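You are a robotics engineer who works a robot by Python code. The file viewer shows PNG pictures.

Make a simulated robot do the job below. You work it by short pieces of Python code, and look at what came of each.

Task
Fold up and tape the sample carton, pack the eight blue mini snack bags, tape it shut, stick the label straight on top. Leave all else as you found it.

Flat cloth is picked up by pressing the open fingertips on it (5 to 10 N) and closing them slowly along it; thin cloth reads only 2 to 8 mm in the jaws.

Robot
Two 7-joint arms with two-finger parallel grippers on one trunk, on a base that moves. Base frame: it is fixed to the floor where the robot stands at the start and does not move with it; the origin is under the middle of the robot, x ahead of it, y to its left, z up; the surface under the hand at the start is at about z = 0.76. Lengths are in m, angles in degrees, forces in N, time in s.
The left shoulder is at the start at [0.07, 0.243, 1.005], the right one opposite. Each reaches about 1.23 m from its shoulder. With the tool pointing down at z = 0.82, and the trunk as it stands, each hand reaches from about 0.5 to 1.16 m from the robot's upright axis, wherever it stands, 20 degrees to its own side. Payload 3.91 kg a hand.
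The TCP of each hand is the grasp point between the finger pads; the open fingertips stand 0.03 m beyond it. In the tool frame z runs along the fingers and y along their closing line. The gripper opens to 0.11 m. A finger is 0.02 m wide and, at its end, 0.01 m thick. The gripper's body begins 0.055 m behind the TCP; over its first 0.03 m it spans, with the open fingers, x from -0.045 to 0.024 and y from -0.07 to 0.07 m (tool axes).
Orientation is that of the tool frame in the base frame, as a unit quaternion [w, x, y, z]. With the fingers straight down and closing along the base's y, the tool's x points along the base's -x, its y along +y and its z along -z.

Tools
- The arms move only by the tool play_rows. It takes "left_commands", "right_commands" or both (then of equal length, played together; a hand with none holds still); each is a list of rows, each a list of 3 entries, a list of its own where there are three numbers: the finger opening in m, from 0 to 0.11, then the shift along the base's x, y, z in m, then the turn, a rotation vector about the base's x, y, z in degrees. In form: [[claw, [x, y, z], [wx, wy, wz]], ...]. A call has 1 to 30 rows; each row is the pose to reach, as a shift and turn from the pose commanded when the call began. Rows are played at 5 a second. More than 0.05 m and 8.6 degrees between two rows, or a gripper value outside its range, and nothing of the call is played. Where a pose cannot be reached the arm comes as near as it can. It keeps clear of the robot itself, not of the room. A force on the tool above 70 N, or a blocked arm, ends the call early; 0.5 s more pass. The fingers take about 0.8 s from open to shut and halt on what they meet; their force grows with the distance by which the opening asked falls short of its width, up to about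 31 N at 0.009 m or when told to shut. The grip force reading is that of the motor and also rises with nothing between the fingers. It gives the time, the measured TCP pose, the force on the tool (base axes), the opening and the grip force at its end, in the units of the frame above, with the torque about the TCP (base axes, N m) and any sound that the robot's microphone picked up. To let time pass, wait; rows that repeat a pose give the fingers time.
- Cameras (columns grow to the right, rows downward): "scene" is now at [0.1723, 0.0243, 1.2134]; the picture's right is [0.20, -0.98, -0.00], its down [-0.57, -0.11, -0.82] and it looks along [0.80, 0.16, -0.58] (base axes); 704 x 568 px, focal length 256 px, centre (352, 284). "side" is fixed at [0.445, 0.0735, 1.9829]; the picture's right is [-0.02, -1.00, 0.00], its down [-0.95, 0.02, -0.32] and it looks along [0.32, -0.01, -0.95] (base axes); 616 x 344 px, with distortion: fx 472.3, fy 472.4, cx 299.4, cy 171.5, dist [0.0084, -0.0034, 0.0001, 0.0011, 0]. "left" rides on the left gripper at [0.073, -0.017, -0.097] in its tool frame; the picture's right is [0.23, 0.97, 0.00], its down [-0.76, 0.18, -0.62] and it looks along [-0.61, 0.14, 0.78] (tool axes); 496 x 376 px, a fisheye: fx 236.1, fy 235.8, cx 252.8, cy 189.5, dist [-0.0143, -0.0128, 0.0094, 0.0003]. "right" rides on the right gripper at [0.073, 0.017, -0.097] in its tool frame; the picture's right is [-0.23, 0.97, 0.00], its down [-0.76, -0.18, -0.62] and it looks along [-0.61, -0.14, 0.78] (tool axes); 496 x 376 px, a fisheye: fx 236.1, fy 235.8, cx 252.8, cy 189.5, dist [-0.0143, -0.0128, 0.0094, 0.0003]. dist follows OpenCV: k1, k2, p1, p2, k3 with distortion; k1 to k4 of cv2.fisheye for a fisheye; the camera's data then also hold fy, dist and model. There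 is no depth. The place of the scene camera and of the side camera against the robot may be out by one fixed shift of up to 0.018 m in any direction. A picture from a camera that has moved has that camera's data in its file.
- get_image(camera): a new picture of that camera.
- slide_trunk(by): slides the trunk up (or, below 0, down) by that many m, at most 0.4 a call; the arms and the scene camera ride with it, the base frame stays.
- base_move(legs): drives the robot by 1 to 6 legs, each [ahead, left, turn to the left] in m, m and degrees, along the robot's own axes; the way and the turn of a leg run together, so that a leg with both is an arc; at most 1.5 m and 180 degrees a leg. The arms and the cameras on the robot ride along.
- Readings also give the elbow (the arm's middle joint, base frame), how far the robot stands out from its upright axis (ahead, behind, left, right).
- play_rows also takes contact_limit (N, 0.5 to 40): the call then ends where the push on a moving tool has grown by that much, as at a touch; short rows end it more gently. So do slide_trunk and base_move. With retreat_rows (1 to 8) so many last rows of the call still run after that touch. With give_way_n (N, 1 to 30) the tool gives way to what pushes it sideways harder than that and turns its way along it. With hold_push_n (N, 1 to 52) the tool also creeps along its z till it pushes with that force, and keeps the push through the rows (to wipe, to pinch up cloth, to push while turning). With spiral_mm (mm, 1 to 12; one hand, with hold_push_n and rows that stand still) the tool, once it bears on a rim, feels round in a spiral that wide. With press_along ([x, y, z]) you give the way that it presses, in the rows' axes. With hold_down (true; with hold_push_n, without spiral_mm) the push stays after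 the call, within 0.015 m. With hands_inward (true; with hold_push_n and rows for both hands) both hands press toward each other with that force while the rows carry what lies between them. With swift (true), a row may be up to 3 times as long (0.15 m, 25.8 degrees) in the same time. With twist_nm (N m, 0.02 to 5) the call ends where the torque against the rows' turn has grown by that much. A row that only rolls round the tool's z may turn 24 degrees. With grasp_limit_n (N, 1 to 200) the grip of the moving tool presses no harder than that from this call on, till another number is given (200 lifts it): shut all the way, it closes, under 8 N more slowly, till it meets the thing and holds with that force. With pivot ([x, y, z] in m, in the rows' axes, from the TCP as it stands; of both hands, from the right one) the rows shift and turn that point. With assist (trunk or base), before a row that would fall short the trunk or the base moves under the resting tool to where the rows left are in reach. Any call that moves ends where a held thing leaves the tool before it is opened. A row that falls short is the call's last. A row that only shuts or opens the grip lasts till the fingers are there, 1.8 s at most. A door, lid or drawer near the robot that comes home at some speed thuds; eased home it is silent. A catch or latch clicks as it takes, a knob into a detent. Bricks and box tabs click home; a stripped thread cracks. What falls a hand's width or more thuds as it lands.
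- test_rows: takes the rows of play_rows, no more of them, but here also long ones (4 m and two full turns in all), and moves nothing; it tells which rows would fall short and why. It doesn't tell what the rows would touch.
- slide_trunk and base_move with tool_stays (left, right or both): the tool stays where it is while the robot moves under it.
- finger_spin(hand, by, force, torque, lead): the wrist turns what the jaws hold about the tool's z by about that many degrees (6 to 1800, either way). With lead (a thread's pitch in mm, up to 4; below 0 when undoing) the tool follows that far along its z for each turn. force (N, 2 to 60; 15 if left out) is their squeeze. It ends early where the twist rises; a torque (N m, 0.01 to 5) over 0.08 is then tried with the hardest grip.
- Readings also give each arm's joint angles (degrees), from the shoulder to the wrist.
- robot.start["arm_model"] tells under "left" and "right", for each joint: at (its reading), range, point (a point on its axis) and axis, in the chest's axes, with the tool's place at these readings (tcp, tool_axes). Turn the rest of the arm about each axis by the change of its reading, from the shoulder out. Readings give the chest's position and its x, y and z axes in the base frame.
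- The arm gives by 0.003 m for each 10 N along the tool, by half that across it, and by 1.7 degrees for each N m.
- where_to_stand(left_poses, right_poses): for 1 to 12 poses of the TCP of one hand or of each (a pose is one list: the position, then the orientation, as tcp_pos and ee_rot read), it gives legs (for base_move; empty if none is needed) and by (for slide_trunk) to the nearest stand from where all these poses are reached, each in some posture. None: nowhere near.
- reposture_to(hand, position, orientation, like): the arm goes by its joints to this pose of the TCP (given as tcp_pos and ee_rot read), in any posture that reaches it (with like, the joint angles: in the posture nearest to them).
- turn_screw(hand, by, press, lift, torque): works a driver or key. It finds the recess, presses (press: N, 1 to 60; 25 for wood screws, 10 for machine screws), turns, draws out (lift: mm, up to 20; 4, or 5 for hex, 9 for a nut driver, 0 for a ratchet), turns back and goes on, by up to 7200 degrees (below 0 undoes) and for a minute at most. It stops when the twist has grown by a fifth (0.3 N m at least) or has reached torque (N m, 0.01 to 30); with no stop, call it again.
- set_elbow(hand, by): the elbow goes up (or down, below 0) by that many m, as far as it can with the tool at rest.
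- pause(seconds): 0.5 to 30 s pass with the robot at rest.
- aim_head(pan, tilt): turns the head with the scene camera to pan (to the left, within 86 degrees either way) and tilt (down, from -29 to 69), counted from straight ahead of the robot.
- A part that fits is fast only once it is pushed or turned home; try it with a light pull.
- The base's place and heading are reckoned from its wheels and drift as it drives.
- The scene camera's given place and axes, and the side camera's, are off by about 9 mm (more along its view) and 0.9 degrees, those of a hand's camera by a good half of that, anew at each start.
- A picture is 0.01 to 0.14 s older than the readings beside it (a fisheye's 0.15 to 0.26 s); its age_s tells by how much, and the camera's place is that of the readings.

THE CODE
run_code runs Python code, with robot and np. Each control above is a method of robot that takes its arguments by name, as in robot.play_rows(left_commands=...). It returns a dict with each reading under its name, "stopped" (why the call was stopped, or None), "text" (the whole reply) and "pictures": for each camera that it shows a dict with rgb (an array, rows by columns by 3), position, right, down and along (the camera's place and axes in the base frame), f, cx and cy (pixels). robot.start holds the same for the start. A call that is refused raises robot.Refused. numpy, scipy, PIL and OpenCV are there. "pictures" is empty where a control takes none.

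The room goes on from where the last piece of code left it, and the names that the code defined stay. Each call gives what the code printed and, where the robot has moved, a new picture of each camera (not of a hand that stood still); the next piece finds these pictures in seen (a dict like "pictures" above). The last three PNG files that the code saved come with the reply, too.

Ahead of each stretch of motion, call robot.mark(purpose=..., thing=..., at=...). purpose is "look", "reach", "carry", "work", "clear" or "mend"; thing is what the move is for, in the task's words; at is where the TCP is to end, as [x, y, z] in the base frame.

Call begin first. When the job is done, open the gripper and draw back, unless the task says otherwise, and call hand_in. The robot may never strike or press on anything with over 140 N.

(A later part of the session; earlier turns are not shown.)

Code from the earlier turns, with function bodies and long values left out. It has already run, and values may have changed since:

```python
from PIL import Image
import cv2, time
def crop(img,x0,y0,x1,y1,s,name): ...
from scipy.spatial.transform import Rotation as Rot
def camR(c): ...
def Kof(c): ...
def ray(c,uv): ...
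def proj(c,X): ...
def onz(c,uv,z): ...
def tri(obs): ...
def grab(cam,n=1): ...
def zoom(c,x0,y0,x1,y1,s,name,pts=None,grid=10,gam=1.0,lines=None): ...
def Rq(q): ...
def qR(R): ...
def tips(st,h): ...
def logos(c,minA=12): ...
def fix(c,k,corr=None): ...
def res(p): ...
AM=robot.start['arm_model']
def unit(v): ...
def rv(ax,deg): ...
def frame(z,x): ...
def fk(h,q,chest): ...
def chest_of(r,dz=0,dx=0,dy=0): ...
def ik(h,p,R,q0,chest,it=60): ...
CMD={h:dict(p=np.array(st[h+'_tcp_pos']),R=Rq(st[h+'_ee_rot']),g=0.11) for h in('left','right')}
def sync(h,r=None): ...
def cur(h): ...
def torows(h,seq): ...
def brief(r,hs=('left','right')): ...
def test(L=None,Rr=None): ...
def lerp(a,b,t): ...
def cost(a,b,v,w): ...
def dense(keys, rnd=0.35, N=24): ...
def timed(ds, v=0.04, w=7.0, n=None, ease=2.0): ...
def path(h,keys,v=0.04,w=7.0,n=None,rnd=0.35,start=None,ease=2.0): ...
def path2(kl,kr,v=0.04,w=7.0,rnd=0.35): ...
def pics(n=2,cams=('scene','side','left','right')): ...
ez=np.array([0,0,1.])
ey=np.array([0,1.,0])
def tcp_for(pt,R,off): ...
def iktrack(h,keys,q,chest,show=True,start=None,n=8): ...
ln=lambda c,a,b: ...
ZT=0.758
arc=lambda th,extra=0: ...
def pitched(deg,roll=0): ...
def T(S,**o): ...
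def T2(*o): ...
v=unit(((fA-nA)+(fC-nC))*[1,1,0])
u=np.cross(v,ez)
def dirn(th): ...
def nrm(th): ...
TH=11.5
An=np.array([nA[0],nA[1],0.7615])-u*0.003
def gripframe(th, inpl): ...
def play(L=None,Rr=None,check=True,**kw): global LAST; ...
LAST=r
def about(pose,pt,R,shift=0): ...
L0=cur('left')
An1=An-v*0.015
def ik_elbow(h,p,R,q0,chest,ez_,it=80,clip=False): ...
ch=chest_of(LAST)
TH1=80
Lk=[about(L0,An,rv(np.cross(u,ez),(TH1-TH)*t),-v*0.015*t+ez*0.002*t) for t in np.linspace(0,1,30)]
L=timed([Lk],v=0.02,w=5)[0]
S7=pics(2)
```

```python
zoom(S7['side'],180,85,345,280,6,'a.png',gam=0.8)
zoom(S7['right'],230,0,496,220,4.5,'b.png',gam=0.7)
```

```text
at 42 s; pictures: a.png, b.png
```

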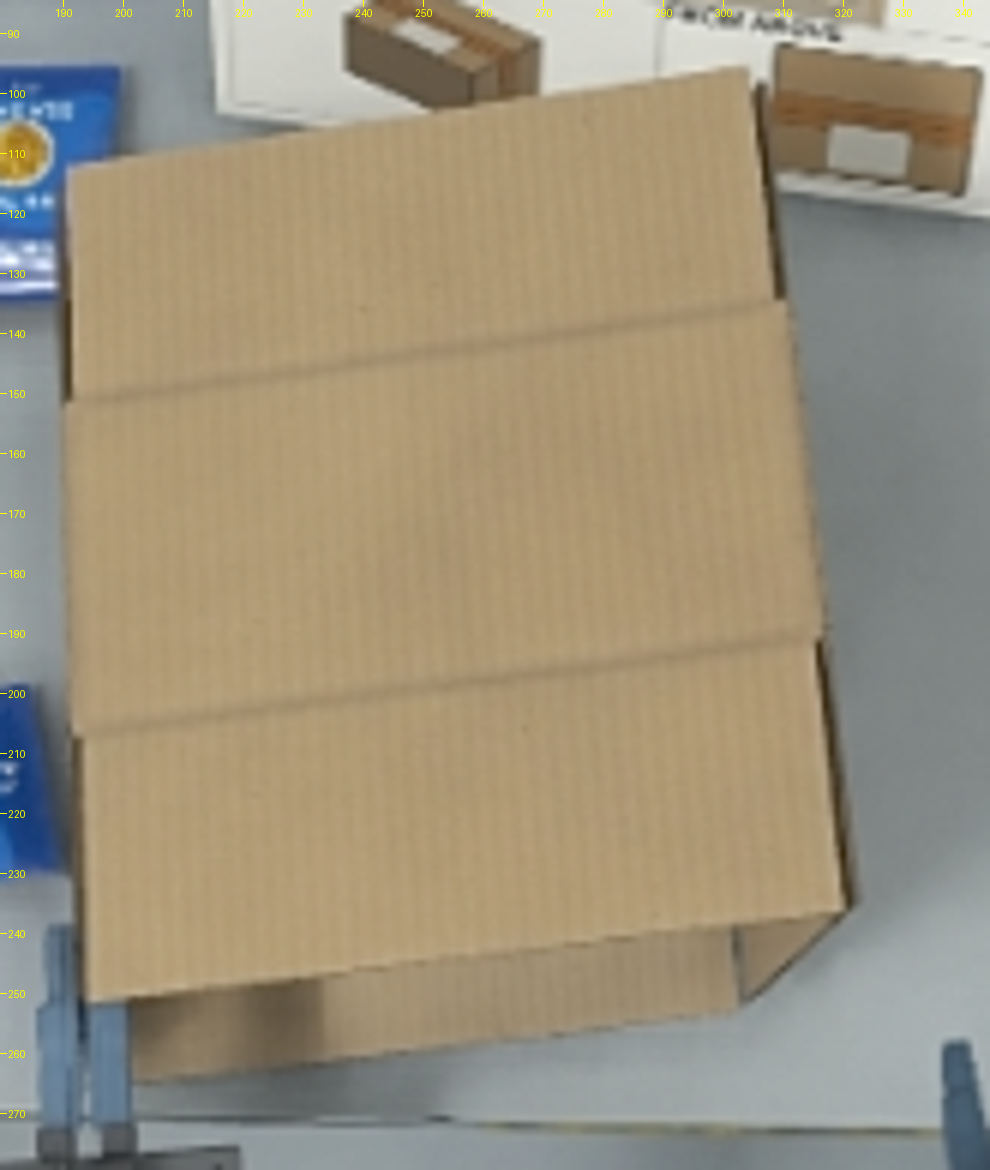

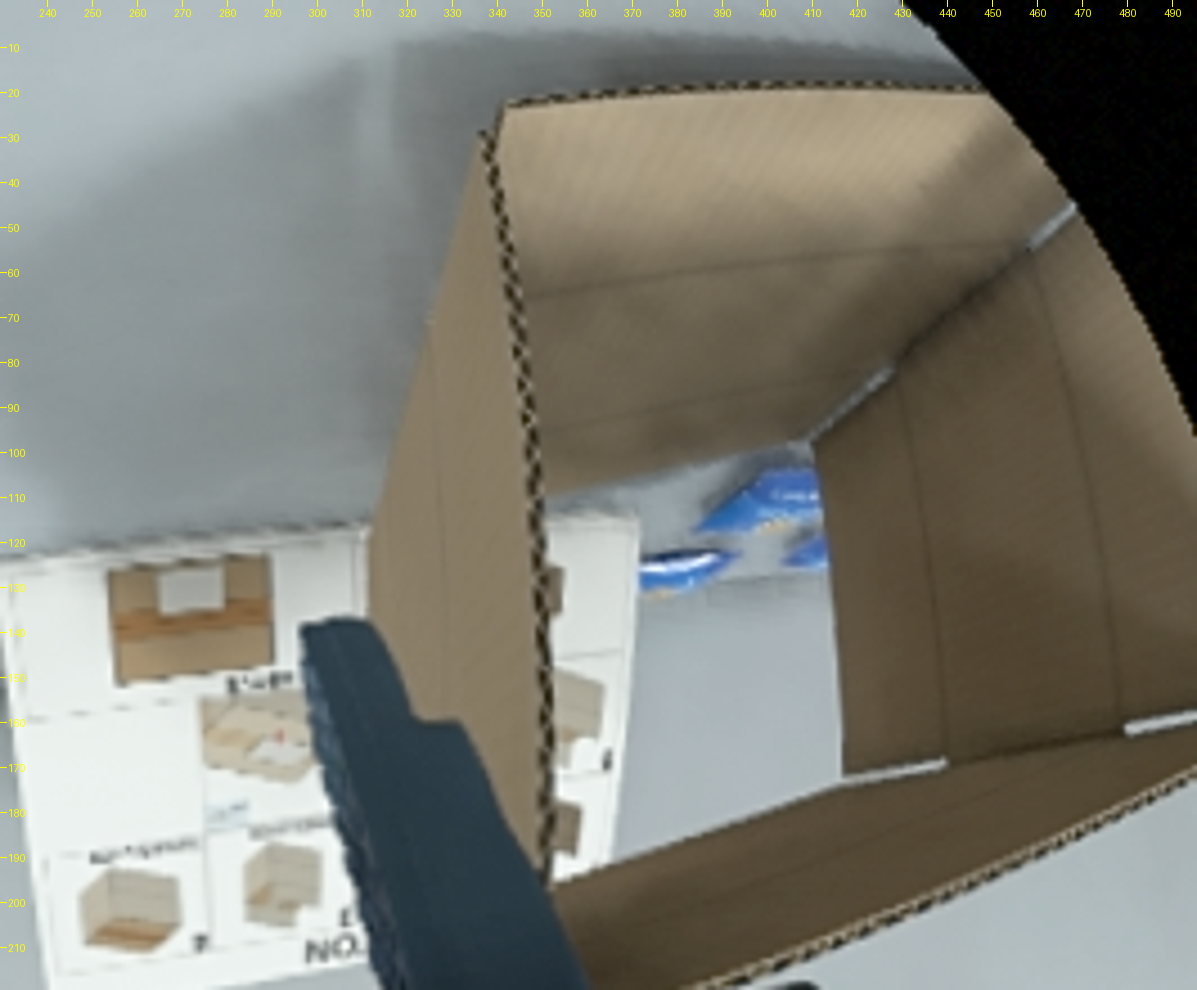

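```python
d0=T(S7,side=(303.8,251.3),scene=(374.8,325.7),right=(337,28.5))
d1=T(S7,side=(322,235),scene=(390.5,278))
b1=T(S7,side=(193.7,251),scene=(295,279.3))
c1=T(S7,side=(320,236.2),scene=(389,276.5))
cf=T(S7,side=(304,95.7),scene=(388.7,228.5))
bf=T(S7,side=(190.5,112.5),scene=(319,233.3))
hc=T(S7,side=(316.8,190.5),scene=(390.3,258))
dd=d1-d0; print(np.linalg.norm(dd),np.degrees(np.arctan2(dd[2],dd@u)),dd@v, unit(cf-c1),unit(bf-b1))
```

```text
[0.6386 0.0578 0.7979] [0.9, 0.1, 1.9]
[0.6404 0.0231 0.9856] [0.2, 0.2]
[0.6165 0.2989 0.9618] [0.4, 0.3]
[0.6366 0.0277 0.9926] [0.2, 0.1]
[0.9704 0.0533 0.9916] [0.2, 0.1]
[0.9487 0.3258 0.9585] [0.3, 0.2]
[0.7368 0.0312 0.9948] [0.2, 0.1]
0.19094358520039587 79.5120159351556 -0.0008798563619164225 [ 0.9971  0.0767 -0.0029] [ 0.9967  0.0806 -0.0101]
at 42 s; pictures: none, as the robot has not moved
```

```python
RRg=gripframe(80,34); pRg=d0+unit(dd)*0.095+v*0.011; print(pRg)
robot.mark(purpose='reach',thing='other short flap of the sample carton',at=[float(x) for x in pRg])
Rr=path('right',[(pRg-RRg[:,2]*0.075,RRg,0.045),(pRg,RRg,0.035)],v=0.025,rnd=0.25)
Rr+=[(pRg,RRg,0.0)]*2
r=play(None,Rr); brief(r,['left'])
```

```text
[0.6505 0.0414 0.8913]
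t 45.4 stopped: None
  right p [0.6514, 0.0407, 0.8915] err mm [ 0.9 -0.7  0.2] [0.3 0.2 0.2] F [0.1, 2.0, -1.0] T [0.14, -0.64, -0.01] gap 0.003 gf 30.8 
     q [70.9, 29.9, -88.3, 111.3, -163.9, 72.5, -87.8] elb [0.3763, -0.4801, 1.0287]
  >> right joints allow a turn about the tool's z of: [260.0, -140.0]
t 45.4 stopped: None
  left p [0.621, 0.309, 0.925] err mm [ 1.8 -0.9  2.8] [-0.1 -0.1 -0.1] F [0.5, -1.0, 0.5] T [0.15, 0.51, -0.01] gap 0.0027 gf 30.9 
     q [38.4, 59.4, -62.0, 121.1, -39.3, -60.3, 87.4] elb [0.1217, 0.6943, 0.9583]
  >> right joints allow a turn about the tool's z of: [260.0, -140.0]
at 45 s; pictures: scene, right, side
```

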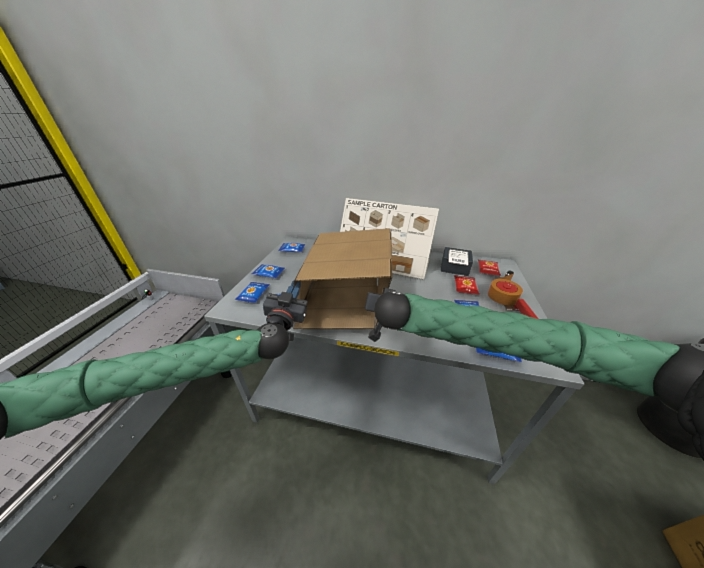

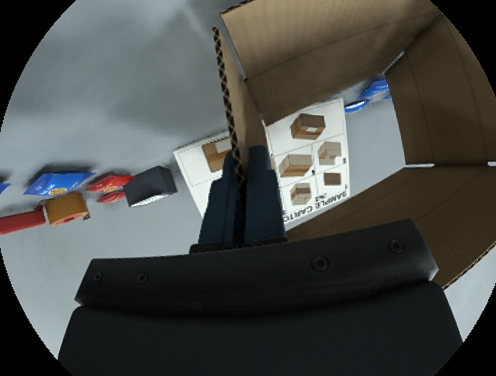

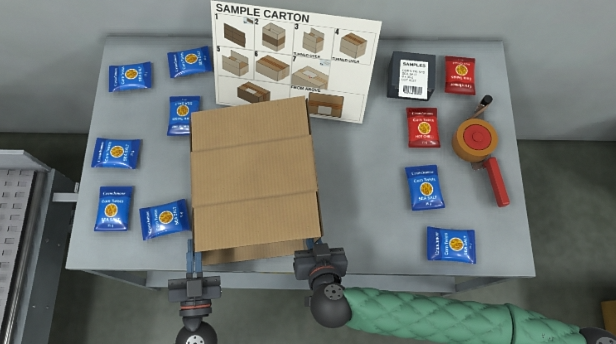

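```python
pL,RL_,_=cur('left'); pR,RR_,_=cur('right')
pLm=np.array(LAST['left_tcp_pos']); pRm=np.array(LAST['right_tcp_pos'])
m0=dirn(80)
Ah=pLm-0.16*m0; Ah=Ah-v*((Ah-d0)@v); Dh=pRm-0.099*m0; Dh=Dh-v*((Dh-d0)@v)
LM=np.linalg.norm(Dh-Ah); mu0=np.degrees(np.arctan2((Dh-Ah)[2],(Dh-Ah)@u)); print(Ah,Dh,LM,mu0)
def sframe(phi,al):
    e2=np.cos(np.radians(phi))*ez+np.sin(np.radians(phi))*v; a=np.cos(np.radians(phi))*v-np.sin(np.radians(phi))*ez
    m=np.cos(np.radians(al))*u+np.sin(np.radians(al))*e2
    return np.c_[m,np.cross(a,m),a]
F00=sframe(0,80)
relL=(F00.T@(pL-Ah),F00.T@RL_); relR=(F00.T@(pR-Dh),F00.T@RR_); print(relL[0],relR[0])
def sleeve(phi,al,mu,cxy,clear):
    F=sframe(phi,al); M=sframe(phi,mu)[:,0]
    cs=np.array([i*LM*M+j*0.2*F[:,0]+k*0.334*F[:,2] for i in(0,1) for j in(0,1) for k in(0,1)])
    A=np.r_[np.array(cxy)-cs.mean(0)[:2],ZT+clear-cs[:,2].min()]
    return (A+F@relL[0],F@relL[1],0.0),(A+LM*M+F@relR[0],F@relR[1],0.0),cs+A
cs0=np.array([Ah+i*(Dh-Ah)+j*0.2*m0+k*0.334*v for i in(0,1) for j in(0,1) for k in(0,1)]); c00=cs0.mean(0); cl0=cs0[:,2].min()-ZT; print(c00,cl0)
from scipy.interpolate import PchipInterpolator as PI
shp=np.array([1.0762,0.3014,0.7577]); shn=unit(np.cross(np.array([1.1515,-0.139,1.0219])-shp,np.array([1.221,0.2749,1.0212])-shp)); shn*=np.sign(shn[2]); print(shn)
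K=np.array([[0,0,80,mu0,*c00[:2],cl0],
[0.12,12,80,3,c00[0]-0.005,c00[1]-0.01,0.02],
[0.45,55,70,-25,0.79,0.13,0.03],
[0.75,86,60,-80,0.78,0.09,0.03],
[0.80,90,55,-87,0.78,0.085,0.028],
[1.15,90,-4.5,-94.5,0.78,0.08,0.015]])
f=PI(K[:,0],K[:,1:]); ts=np.linspace(0,K[-1,0],120)
tr=[sleeve(x[0],x[1],x[2],x[3:5],x[5]) for x in f(ts)]
print('start err',tr[0][0][0]-pL,tr[0][1][0]-pR)
print('sheet clear',min(((t[2]-shp)@shn).min() for t in tr),'max theta',max(x[1]-x[2] for x in f(ts)))
print('min wrist dist',min(np.linalg.norm((t[0][0]-0.19*t[0][1][:,2])-(t[1][0]-0.19*t[1][1][:,2])) for t in tr))
L,Rr=timed([[t[0] for t in tr],[t[1] for t in tr]],v=0.03,w=5.5); print(len(L)); test(L,Rr)
for h,s in(('left',L),('right',Rr)): iktrack(h,s[5::6]+[s[-1]],LAST[h+'_joint angles'],chest_of(LAST),n=3)
```

```text
[0.6167 0.3365 0.7674] [0.6387 0.0569 0.794 ] 0.2817040057502134 5.412785858445902
[ 0.1571 -0.0005  0.0004] [ 0.0987 -0.0007  0.0106]
[0.7955 0.1925 0.8792] 0.009430759518046727
[-0.8608  0.1454  0.4877]
start err [ 0. -0.  0.] [ 0. -0.  0.]
sheet clear 0.03825725729008787 max theta 142.36740721714872
min wrist dist 0.2353625380818538
35
left hand would fall short: row 20, 21, 22, 23, 24 (row 20: the arm is stretched; short by 0.017 m and 3.0 degrees; another posture of the arm reaches the last pose; with assist the robot looks for a place from which the rows are in reach)
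left [0.652 0.29  1.064] q [ 58.  58. -60. 124.  12. -69.  59.] worst 0.0 0.0 elbow [0.19 0.69 1.04] wrist [0.47 0.28 1.12]
left [0.752 0.249 1.201] q [ 81.  45. -61. 102.  51. -85.  34.] worst 0.0 0.0 elbow [0.32 0.6  1.13] wrist [0.62 0.24 1.33]
left [0.9   0.165 1.21 ] q [ 91.  22. -66.  59.  67. -94.  12.] worst 0.0 0.0 elbow [0.43 0.41 1.21] wrist [0.83 0.17 1.39]
left [0.967 0.065 1.118] q [ 95.  -4. -70.  10.  73. -92. -21.] worst 0.0079 0.9 elbow [0.45 0.17 1.24] wrist [0.94 0.08 1.31]
left [0.942 0.029 1.11 ] q [ 94.  -5. -69.  12.  75. -95. -51.] worst 0.0046 0.6 elbow [0.45 0.16 1.24] wrist [0.93 0.05 1.3 ]
left [0.921 0.023 1.107] q [ 92.   1. -70.  26.  78. -98. -65.] worst 0.0 0.0 elbow [0.46 0.22 1.21] wrist [0.92 0.04 1.3 ]
right [0.656 0.019 1.   ] q [  89.   31.  -91.  107. -122.   73.  -95.] worst 0.0001 0.0 elbow [ 0.4  -0.49  1.17] wrist [ 0.56 -0.01  1.16]
right [ 0.662 -0.005  1.095] q [  94.   30.  -85.   95.  -88.   84. -104.] worst 0.0 0.0 elbow [ 0.4  -0.48  1.22] wrist [ 0.64 -0.04  1.28]
right [0.633 0.018 1.124] q [ 95.  25. -84.  86. -65.  95. -98.] worst 0.0 0.0 elbow [ 0.42 -0.44  1.23] wrist [ 0.69 -0.02  1.3 ]
right [0.639 0.071 1.108] q [ 93.  20. -86.  79. -54.  92. -83.] worst 0.0 0.0 elbow [ 0.44 -0.4   1.21] wrist [0.73 0.01 1.27]
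right [0.639 0.08  1.1  ] q [ 95.  26. -89.  89. -59.  71. -53.] worst 0.0 0.0 elbow [ 0.42 -0.44  1.23] wrist [ 0.68 -0.02  1.26]
right [0.64  0.081 1.096] q [ 98.  29. -93.  95. -68.  59. -28.] worst 0.0 0.0 elbow [ 0.41 -0.47  1.25] wrist [ 0.64 -0.02  1.25]
at 45 s; pictures: scene, side
```

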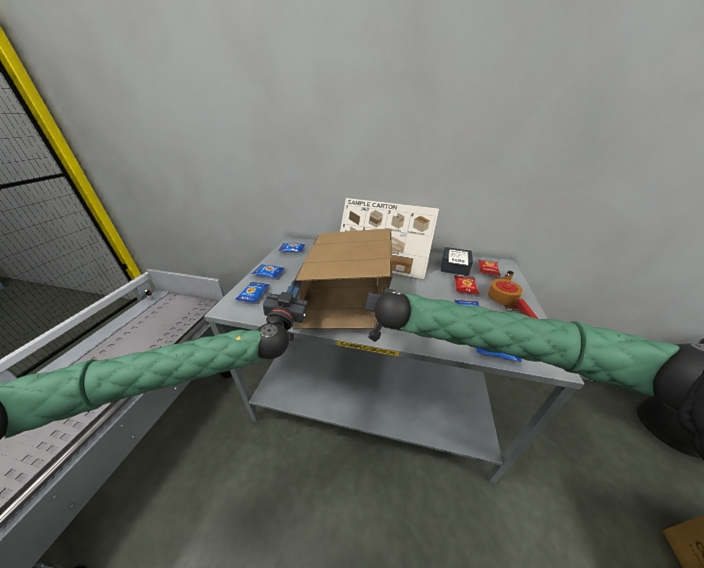

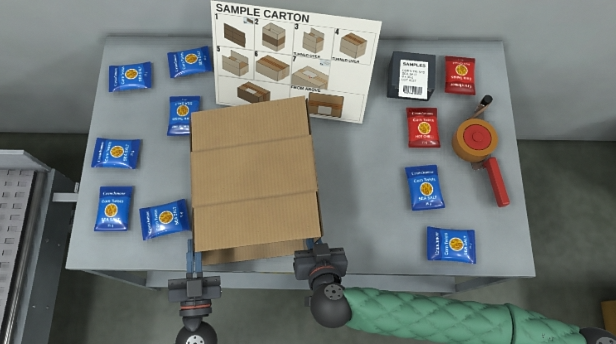

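```python
K=np.array([[0,0,80,mu0,*c00[:2],cl0],
[0.12,12,80,2,c00[0]-0.012,c00[1]-0.01,0.02],
[0.45,55,70,-25,0.745,0.14,0.03],
[0.75,86,60,-80,0.725,0.11,0.03],
[0.80,90,55,-87,0.73,0.105,0.028],
[1.15,90,-4.5,-94.5,0.765,0.09,0.012]])
f=PI(K[:,0],K[:,1:])
tr=[sleeve(x[0],x[1],x[2],x[3:5],x[5]) for x in f(ts)]
print('sheet clear',min(((t[2]-shp)@shn).min() for t in tr))
L,Rr=timed([[t[0] for t in tr],[t[1] for t in tr]],v=0.03,w=5.5); print(len(L))
robot.mark(purpose='carry',thing='sample carton',at=[float(x) for x in Rr[-1][0]])
r=play(L,Rr)
```

```text
sheet clear 0.07597398213783094
34
t 49.4 stopped: None
  left p [0.8463, 0.1837, 1.214] err mm [1.2 0.1 3.6] [ 0.5 -0.  -0.5] F [3.5, 3.4, -0.3] T [0.53, 0.06, -0.13] gap 0.0028 gf 31.0 
     q [88.1, 28.4, -61.3, 74.8, 65.8, -99.5, 18.0] elb [0.4101, 0.4708, 1.1863]
  right p [0.5792, 0.0328, 1.1229] err mm [-0.2 -1.8 -0.8] [-0.8  0.2 -0.5] F [-2.8, -3.6, -2.1] T [-0.33, -0.1, -0.44] gap 0.0029 gf 30.6 
     q [86.4, 25.5, -71.7, 96.4, -72.0, 100.3, -86.1] elb [0.4191, -0.4451, 1.1707]
  >> left joints allow a turn about the tool's z of: [190.0, -170.0] | right joints allow a turn about the tool's z of: [300.0, -80.0]
t 53.8 stopped: None
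  left p [0.9088, 0.0312, 1.1042] err mm [ 2.4 -1.7  0.6] [-0.2  0.1  0. ] F [0.0, 0.0, -0.5] T [0.08, -0.02, -0.04] gap 0.003 gf 31.2 
     q [88.8, 6.8, -64.7, 40.7, 74.8, -101.3, -57.9] elb [0.4565, 0.2729, 1.189]
  right p [0.6254, 0.092, 1.0932] err mm [ 0.5  0.6 -0.2] [-0.  -0.  -0.2] F [-0.3, 0.0, -0.4] T [-0.08, 0.0, -0.04] gap 0.003 gf 30.9 
     q [85.3, 27.6, -75.7, 98.9, -81.5, 70.4, -20.3] elb [0.4119, -0.4624, 1.1542]
  >> left joints allow a turn about the tool's z of: [110.0, -230.0] | right joints allow a turn about the tool's z of: [250.0, -150.0]
at 54 s; pictures: scene, right, left, side
```

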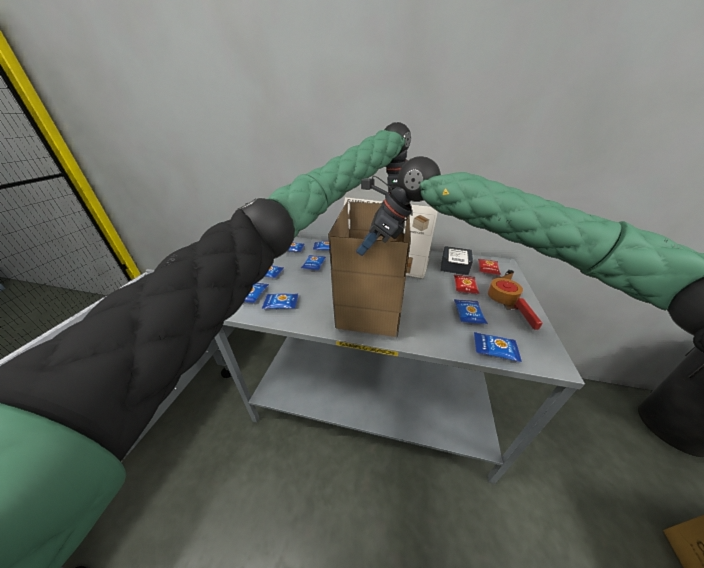

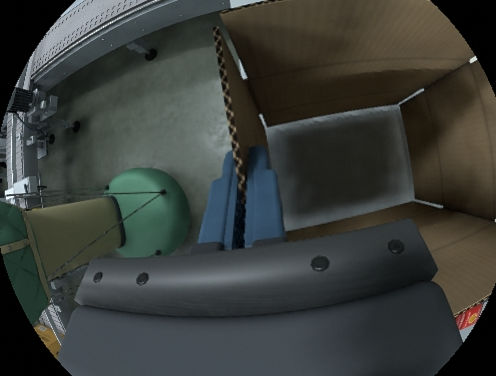

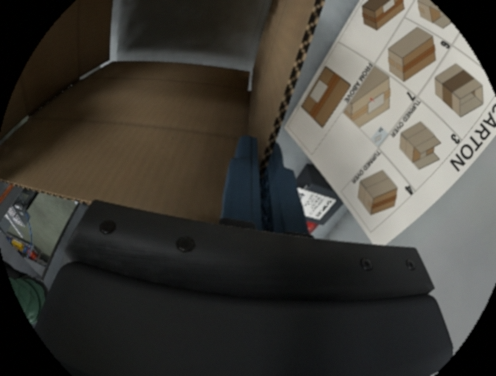

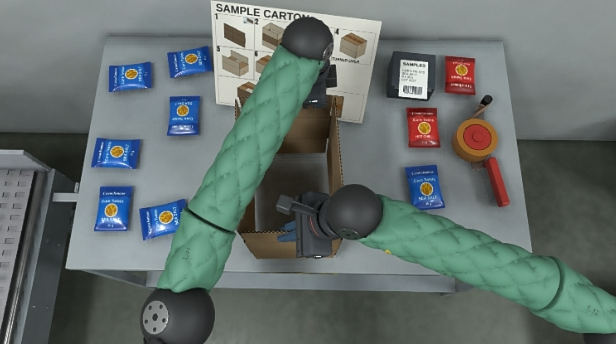

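```python
S8=pics(4)
c=S8['left']
# rectify the sheet
o=np.array([1.221,0.2749,1.0212]); ex_=np.array([1.1515,-0.139,1.0219])-o; ey_=shp-o
gx,gy=np.meshgrid(np.linspace(-0.02,1.02,1300),np.linspace(-0.02,1.02,930))
uvs=proj(c,(o+gx[...,None]*ex_+gy[...,None]*ey_).reshape(-1,3)).reshape(930,1300,2).astype(np.float32)
Image.fromarray(cv2.remap(c['rgb'],uvs[...,0],uvs[...,1],cv2.INTER_CUBIC)).save('a.png')
pl,Rl,_=cur('left');pr,Rr_,_=cur('right')
L=[(pl-ez*s,Rl,0) for s in np.arange(0.003,0.0151,0.002)]; Rr=[(pr-ez*s,Rr_,0) for s in np.arange(0.003,0.0151,0.002)]
r=play(L,Rr,contact_limit=2.5)
CMD['left']['R']=Rl;CMD['right']['R']=Rr_
```

```text
t 56.3 stopped: None
  left p [0.9063, 0.0321, 1.0906] err mm [-0.1 -0.8  2. ] [-0.2 -0.2 -0.1] F [1.2, -0.1, -0.8] T [0.0, -0.14, -0.15] gap 0.003 gf 30.5 
     q [87.7, 7.4, -64.6, 42.2, 74.3, -100.7, -57.4] elb [0.457, 0.2767, 1.1811]
  right p [0.625, 0.0914, 1.0778] err mm [ 0.1  0.  -0.6] [-0.   0.3 -0.1] F [-2.1, -0.5, -1.6] T [-0.07, 0.12, -0.02] gap 0.003 gf 31.4 
     q [84.4, 27.7, -76.1, 99.1, -82.2, 69.7, -20.4] elb [0.4106, -0.461, 1.1455]
  >> left joints allow a turn about the tool's z of: [110.0, -230.0] | right joints allow a turn about the tool's z of: [250.0, -150.0]
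at 56 s; pictures: scene, right, left, side, a.png
```

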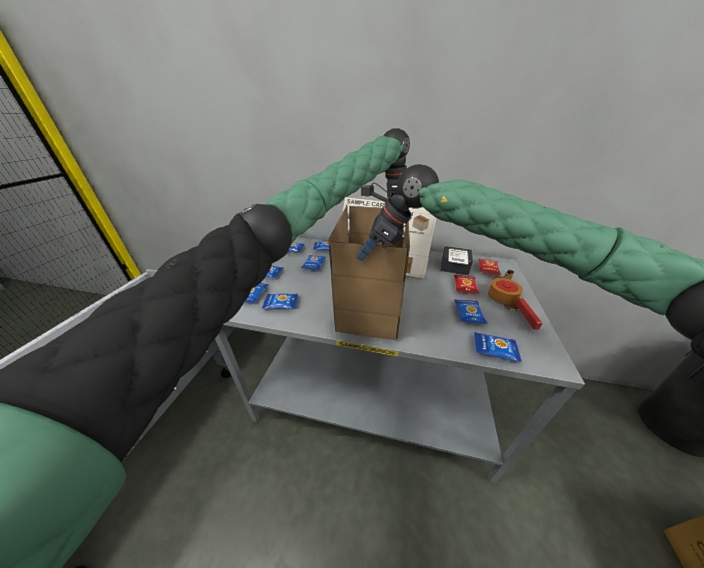

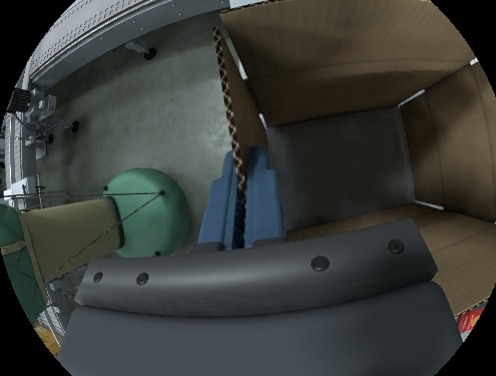

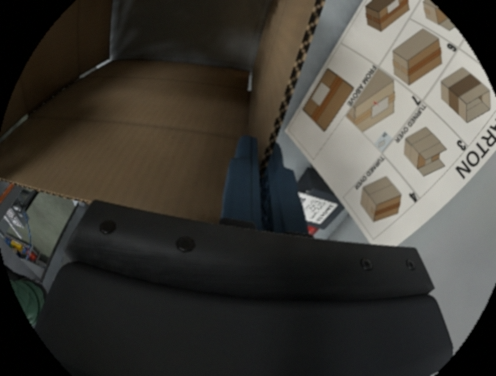

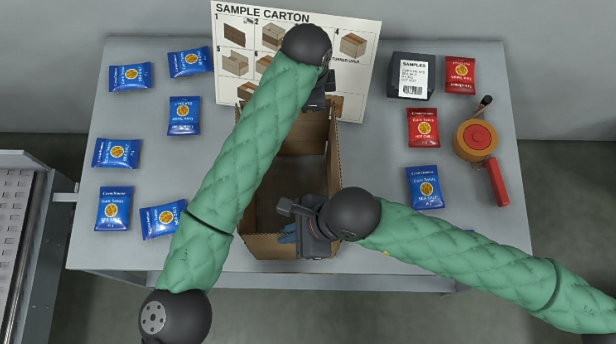

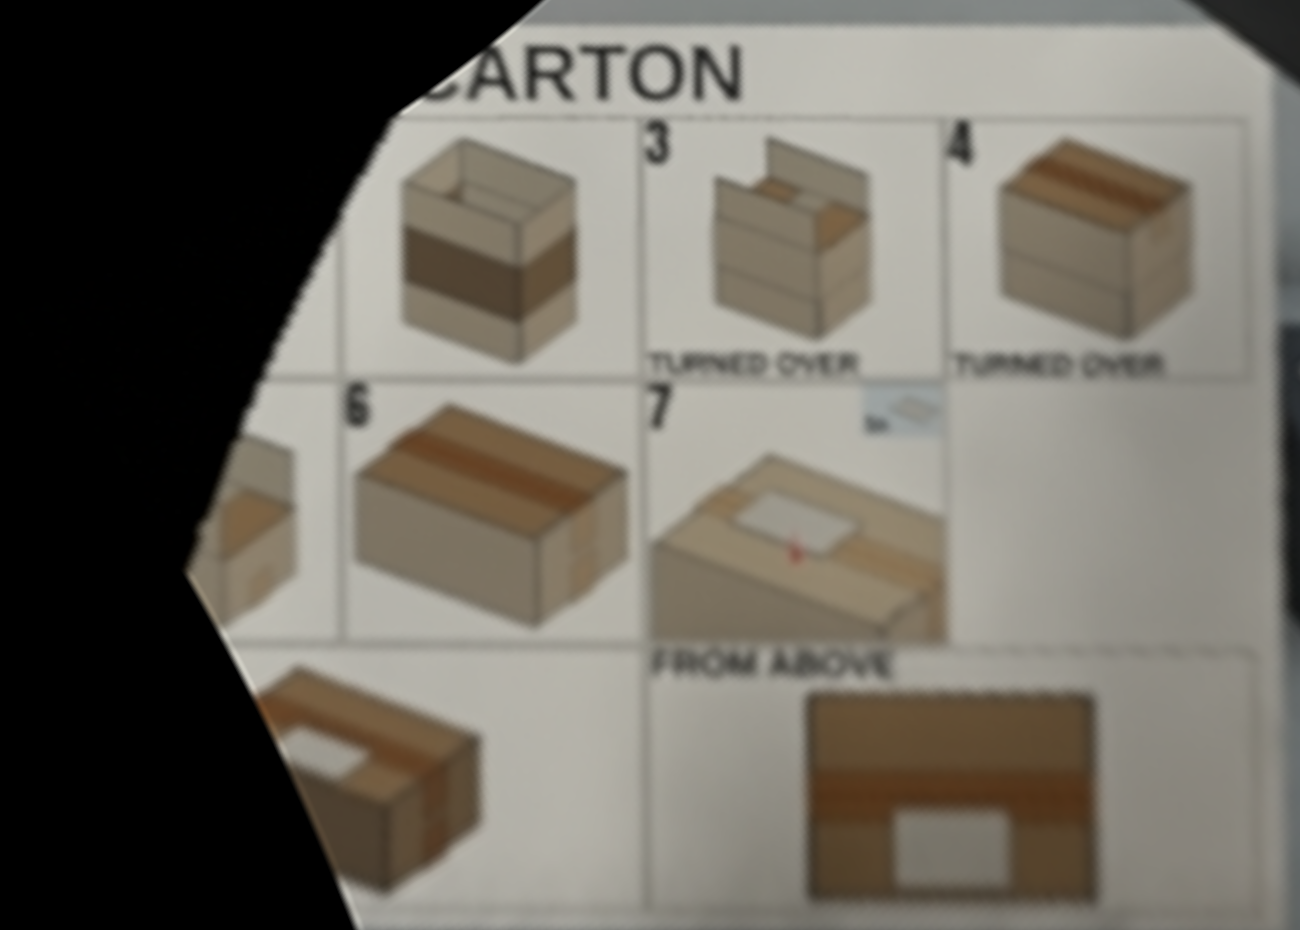

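```python
pl,Rl,_=cur('left');pr,Rr_,_=cur('right')
L=[(pl-ez*s,Rl,0) for s in np.arange(0.002,0.0101,0.001)]; Rr=[(pr-ez*s,Rr_,0) for s in np.arange(0.002,0.0101,0.001)]
r=play(L,Rr,contact_limit=3)
CMD['left']['R']=Rl;CMD['right']['R']=Rr_
if r.get('bad'):
    pl,_,_=cur('left');pr,_,_=cur('right')
    robot.mark(purpose='clear',thing='sample carton',at=[float(x) for x in pr])
    r=play([(pl,Rl,0.026)]*2,[(pr,Rr_,0.026)]*2)
```

```text
t 57.6 stopped: stopped in row 4 (right hand): the force on the tool changed by as much as was asked; the commanded pose now lies on the row's line, as far along as the tool got
  left p [0.907, 0.0319, 1.0875] err mm [ 0.6 -1.   8.9] [-0.1 -0.2 -0.1] F [2.0, 0.2, -1.9] T [0.07, -0.17, -0.11] gap 0.003 gf 30.9 
     q [87.5, 7.4, -64.6, 42.3, 74.1, -100.6, -57.4] elb [0.4601, 0.2835, 1.1779]
  right p [0.6246, 0.0903, 1.0774] err mm [-0.3 -1.1  9. ] [ 0.1  0.2 -0.2] F [-1.8, 0.4, 1.3] T [-0.04, 0.12, -0.02] gap 0.003 gf 31.1 
     q [84.2, 27.8, -76.1, 99.1, -82.3, 69.6, -20.5] elb [0.4098, -0.4621, 1.1431]
  >> left joints allow a turn about the tool's z of: [110.0, -230.0] | right joints allow a turn about the tool's z of: [250.0, -150.0] | stopped in row 4 (right hand): the force on the tool changed by as much as was asked; the commanded pose now lies on the row's line, as far along as the tool got
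t 58.3 stopped: None
  left p [0.907, 0.0317, 1.0879] err mm [ 0.  -0.2  0.4] [-0.2 -0.2 -0.1] F [0.1, 0.7, 0.1] T [-0.01, -0.02, -0.02] gap 0.0261 gf 0.1 
     q [87.6, 7.4, -64.6, 42.2, 74.1, -100.7, -57.5] elb [0.46, 0.2818, 1.177]
  right p [0.6245, 0.0908, 1.077] err mm [-0.1  0.5 -0.4] [-0.1  0.4 -0.3] F [0.1, -0.4, 0.5] T [-0.01, 0.0, -0.02] gap 0.0263 gf 0.1 
     q [84.2, 27.8, -76.1, 99.1, -82.2, 69.5, -20.5] elb [0.4091, -0.4621, 1.1416]
  >> left joints allow a turn about the tool's z of: [110.0, -230.0] | right joints allow a turn about the tool's z of: [250.0, -150.0]
at 58 s; pictures: scene, right, left, side
```

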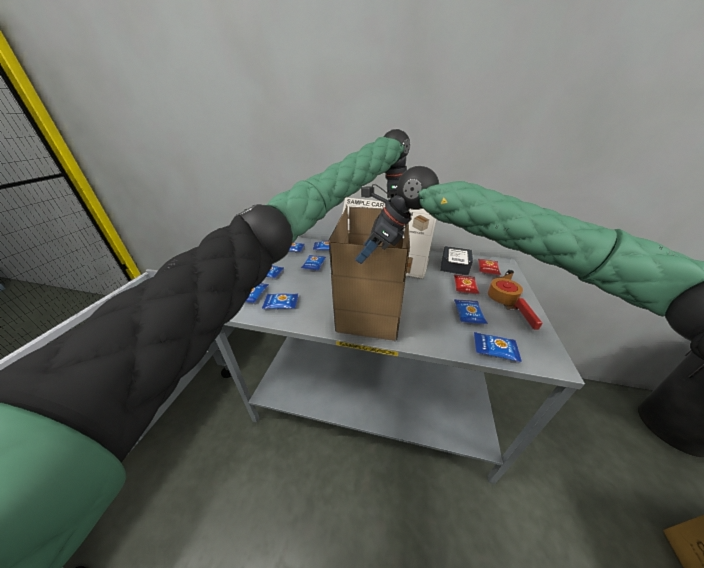

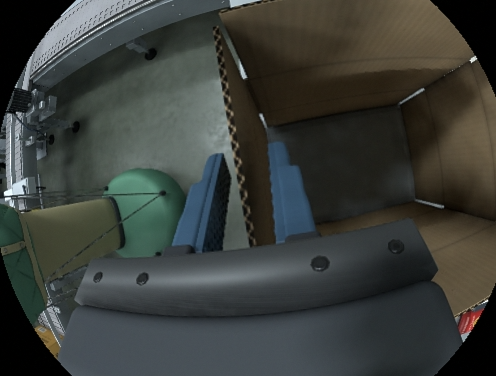

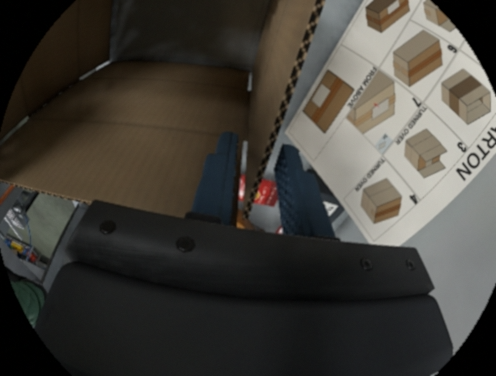

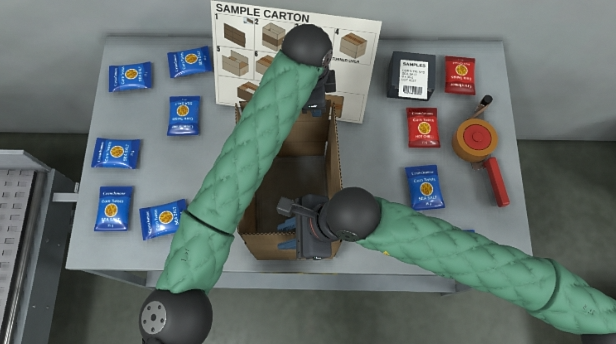

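```python
S9=pics(2)
def boxlines(cx,cy,yaw,zs,Lb=0.282,Wb=0.202):
    Rz=rv(ez,yaw); out=[]
    cs=[np.array([cx,cy,0])+Rz@np.array([a*Lb/2,b*Wb/2,0]) for a,b in((-1,-1),(1,-1),(1,1),(-1,1))]
    for z in zs:
        for i in range(4): out.append((cs[i]+ez*z,cs[(i+1)%4]+ez*z))
    for c_ in cs: out.append((c_+ez*zs[0],c_+ez*zs[-1]))
    return out
def over(c,segs): return [ln(c,a,b) for a,b in segs]
sg=boxlines(0.7655,0.09,0,[ZT,ZT+0.1,ZT+0.23,ZT+0.33])
zoom(S9['scene'],310,180,440,350,6,'a.png',gam=0.7,lines=over(S9['scene'],sg))
zoom(S9['side'],215,80,365,275,5,'b.png',gam=0.7,lines=over(S9['side'],sg))
zoom(S9['right'],180,0,496,330,3,'c.png',gam=0.6,lines=over(S9['right'],sg))
```

```text
at 58 s; pictures: a.png, b.png, c.png
```

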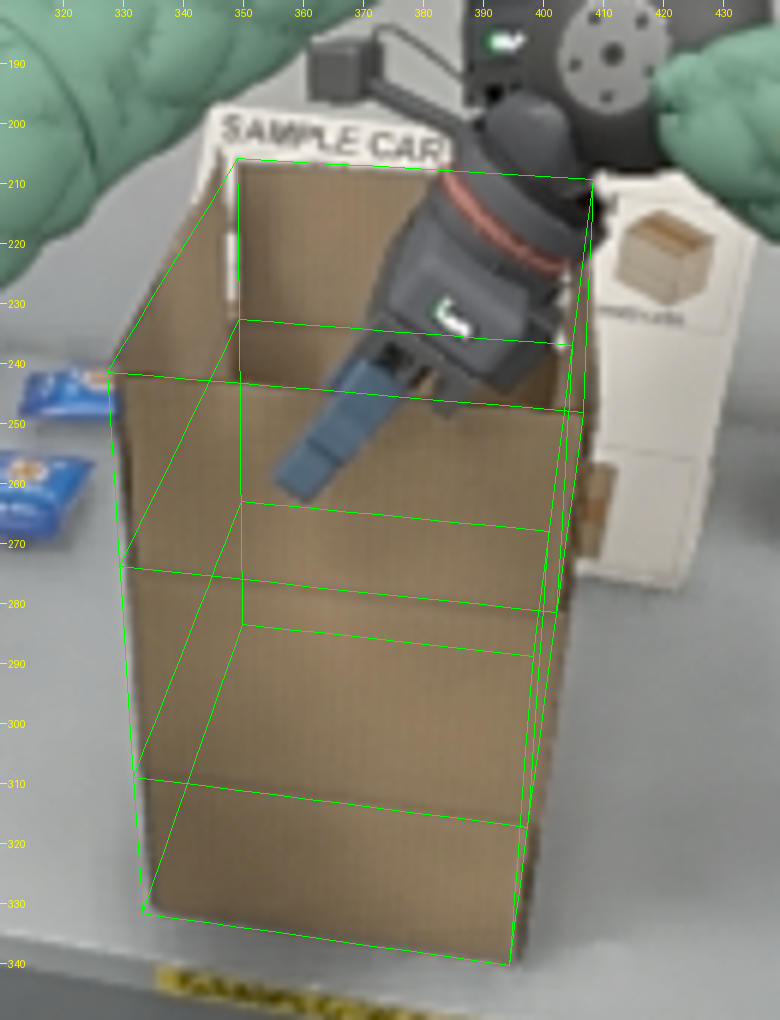

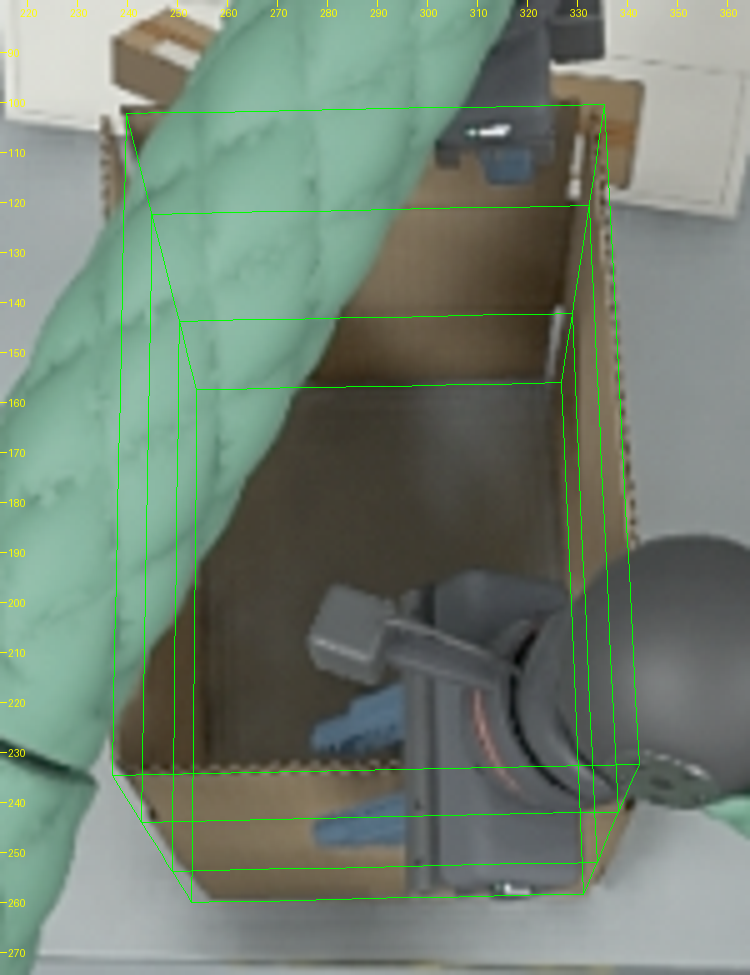

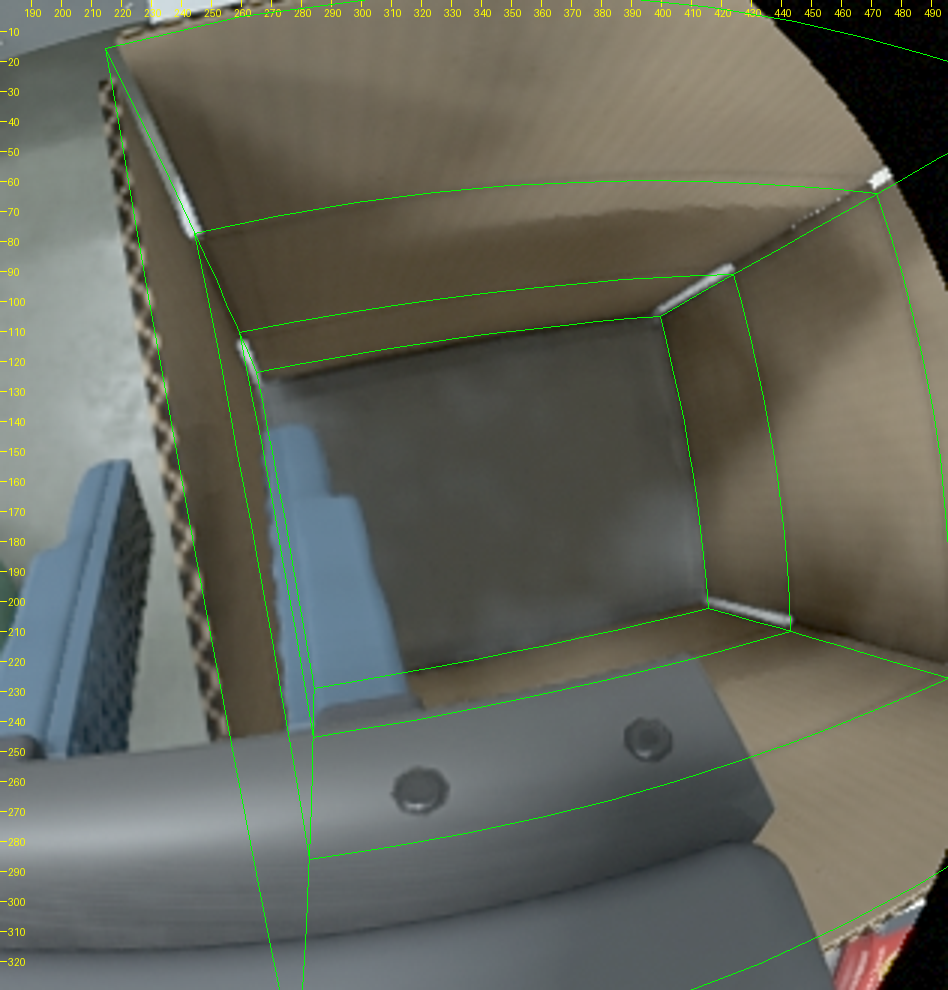

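```python
ZH=ZT+0.229
xN,xF=0.6245,0.907
RLf=frame(-ez,ey); RRf=frame([0,np.sin(np.radians(10)),-np.cos(np.radians(10))],ey)
def tipL(d,h,g=0,y=0.085): return (tcp_for([xF-d,y,ZH+h],RLf,[0,0,0.03]),RLf,g)
def tipR(d,h,g=0,y=0.075): return (tcp_for([xN+d,y,ZH+h],RRf,[0,0,0.03]),RRf,g)
pl,Rl,_=cur('left');pr,Rr_,_=cur('right')
Rmid=lerp((pr,Rr_,0),(pr,RRf,0),0.5)[1]
kl=[(pl+[0,0.02,0.05],RLf,0.026),tipL(-0.024,0.122,0.0,0.075),tipL(-0.022,0.068)]
kr=[(pr+[0,-0.01,0.06],Rmid,0.026),tipR(-0.024,0.125,0.0),tipR(-0.022,0.068)]
La,Ra=timed([dense([cur('left')]+kl,0.25),dense([cur('right')]+kr,0.25)],v=0.022,w=6)
fold=[(-0.010,0.068),(0.022,0.060),(0.043,0.035),(0.050,0.005),(0.048,-0.018)]
Lb,Rb=timed([dense([La[-1]]+[tipL(*x) for x in fold]),dense([Ra[-1]]+[tipR(*x) for x in fold])],v=0.014)
print(len(La),len(Lb))
for s in(La,Ra): print([tuple(np.round((p+R[:,2]*0.03)[[0,2]],3)) for p,R,g in s])
test(La+Lb,Ra+Rb)
```

```text
9 12
[(np.float64(0.907), np.float64(1.064)), (np.float64(0.907), np.float64(1.076)), (np.float64(0.907), np.float64(1.094)), (np.float64(0.911), np.float64(1.107)), (np.float64(0.923), np.float64(1.109)), (np.float64(0.931), np.float64(1.096)), (np.float64(0.93), np.float64(1.076)), (np.float64(0.929), np.float64(1.062)), (np.float64(0.929), np.float64(1.055))]
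[(np.float64(0.625), np.float64(1.059)), (np.float64(0.625), np.float64(1.073)), (np.float64(0.625), np.float64(1.093)), (np.float64(0.62), np.float64(1.11)), (np.float64(0.608), np.float64(1.111)), (np.float64(0.601), np.float64(1.099)), (np.float64(0.602), np.float64(1.077)), (np.float64(0.602), np.float64(1.062)), (np.float64(0.602), np.float64(1.055))]
every row is in reach
at 58 s; pictures: scene, side
```

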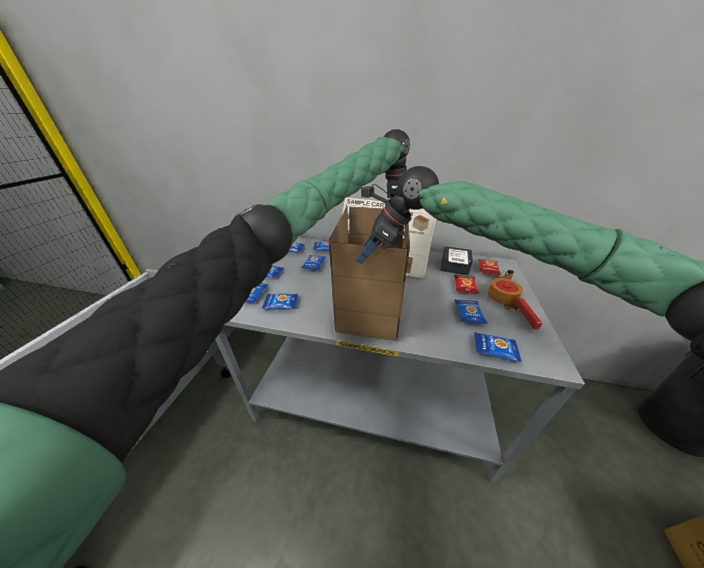

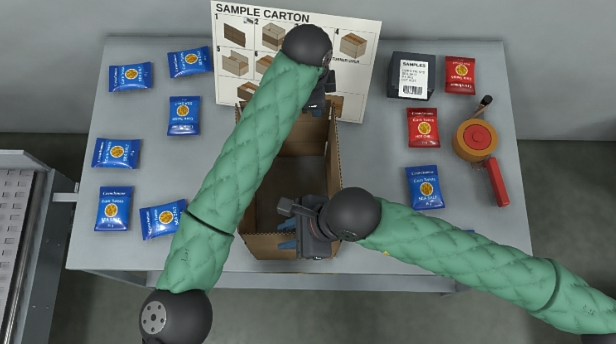

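```python
kl=[(pl+[0,0.02,0.052],RLf,0.02),tipL(-0.028,0.124,0.0,0.075),tipL(-0.024,0.068)]
kr=[(pr+[0,-0.01,0.062],Rmid,0.02),tipR(-0.03,0.127,0.0),tipR(-0.024,0.068)]
La,Ra=timed([dense([cur('left')]+kl,0.25),dense([cur('right')]+kr,0.25)],v=0.017,w=6)
Lb,Rb=timed([dense([La[-1]]+[tipL(*x) for x in fold]),dense([Ra[-1]]+[tipR(*x) for x in fold])],v=0.014)
robot.mark(purpose='work',thing='short bottom flaps of the sample carton',at=[float(x) for x in Rb[-1][0]])
r=play(La+Lb,Ra+Rb)
```

```text
t 63.3 stopped: None
  left p [0.8596, 0.0858, 1.0033] err mm [0.6 0.8 4.3] [-0.3 -0.3 -0.2] F [1.8, -1.7, 7.4] T [-0.11, -0.13, 0.0] gap 0.0001 gf 23.9 
     q [80.3, 16.8, -66.9, 59.3, 71.0, -101.3, -51.6] elb [0.4398, 0.3698, 1.11]
  right p [0.6726, 0.0718, 1.0019] err mm [0.1 2.  3.4] [ 0.3  0.1 -0.2] F [-0.9, 0.6, 5.3] T [0.01, 0.12, -0.01] gap 0.0 gf 23.9 
     q [88.6, 21.7, -86.7, 89.1, -87.9, 83.1, -22.6] elb [0.4324, -0.4125, 1.1746]
  >> left joints allow a turn about the tool's z of: [120.0, -110.0] | right joints allow a turn about the tool's z of: [190.0, -140.0]
at 63 s; pictures: scene, right, left, side
```

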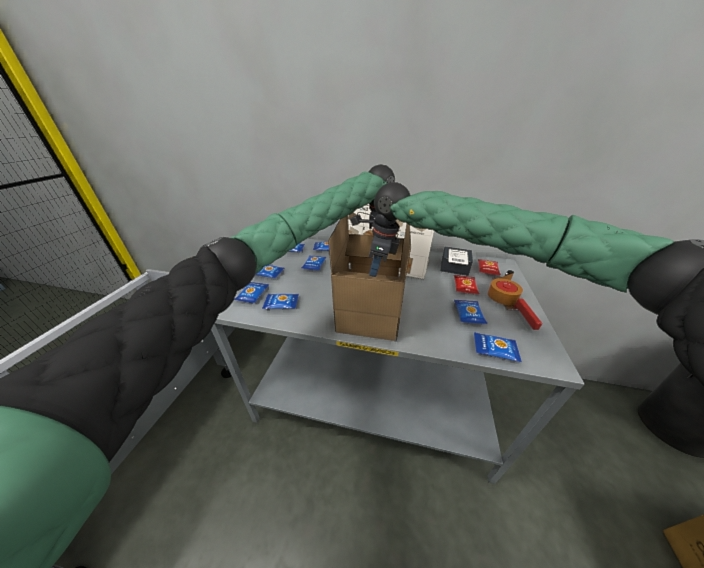

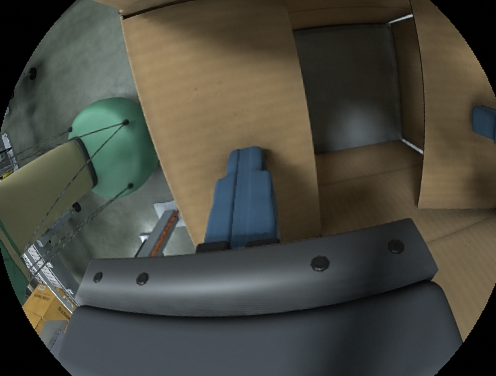

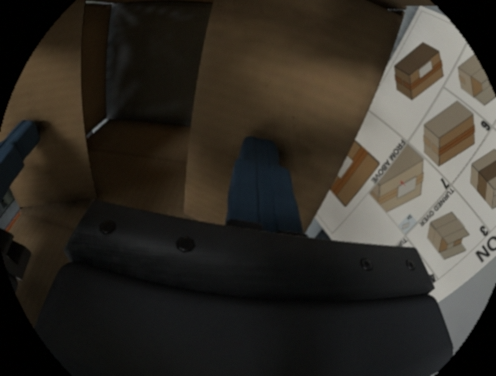

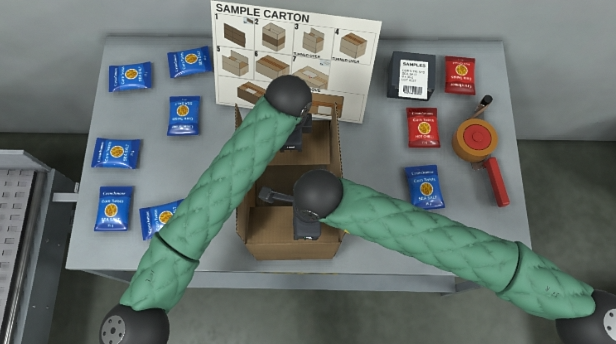

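```python
La,Ra=timed([dense([cur('left'),tipL(0.048,0.04)]),dense([cur('right'),tipR(0.048,0.04)])],v=0.015)
robot.mark(purpose='clear',thing='short bottom flaps of the sample carton',at=[float(x) for x in Ra[-1][0]])
r=play(La,Ra)
S10=pics(2)
zoom(S10['scene'],310,180,440,350,6,'a.png',gam=0.7,lines=over(S10['scene'],sg))
```

```text
t 65.5 stopped: None
  left p [0.8614, 0.0847, 1.0568] err mm [ 2.4 -0.3 -0.2] [-0.2  0.1 -0.2] F [0.1, 0.6, 0.3] T [0.0, -0.01, 0.01] gap 0.0001 gf 23.9 
     q [83.7, 16.4, -66.6, 58.7, 72.8, -104.4, -51.3] elb [0.4432, 0.362, 1.1419]
  right p [0.673, 0.0705, 1.0561] err mm [ 0.5  0.7 -0.4] [ 0.1 -0.1 -0.2] F [0.4, 0.2, 0.7] T [-0.03, 0.0, -0.01] gap 0.0 gf 23.3 
     q [91.5, 21.6, -84.7, 89.0, -85.5, 86.2, -22.3] elb [0.4339, -0.4052, 1.2014]
  >> left joints allow a turn about the tool's z of: [120.0, -100.0] | right joints allow a turn about the tool's z of: [220.0, -140.0]
at 66 s; pictures: scene, right, left, side, a.png
```

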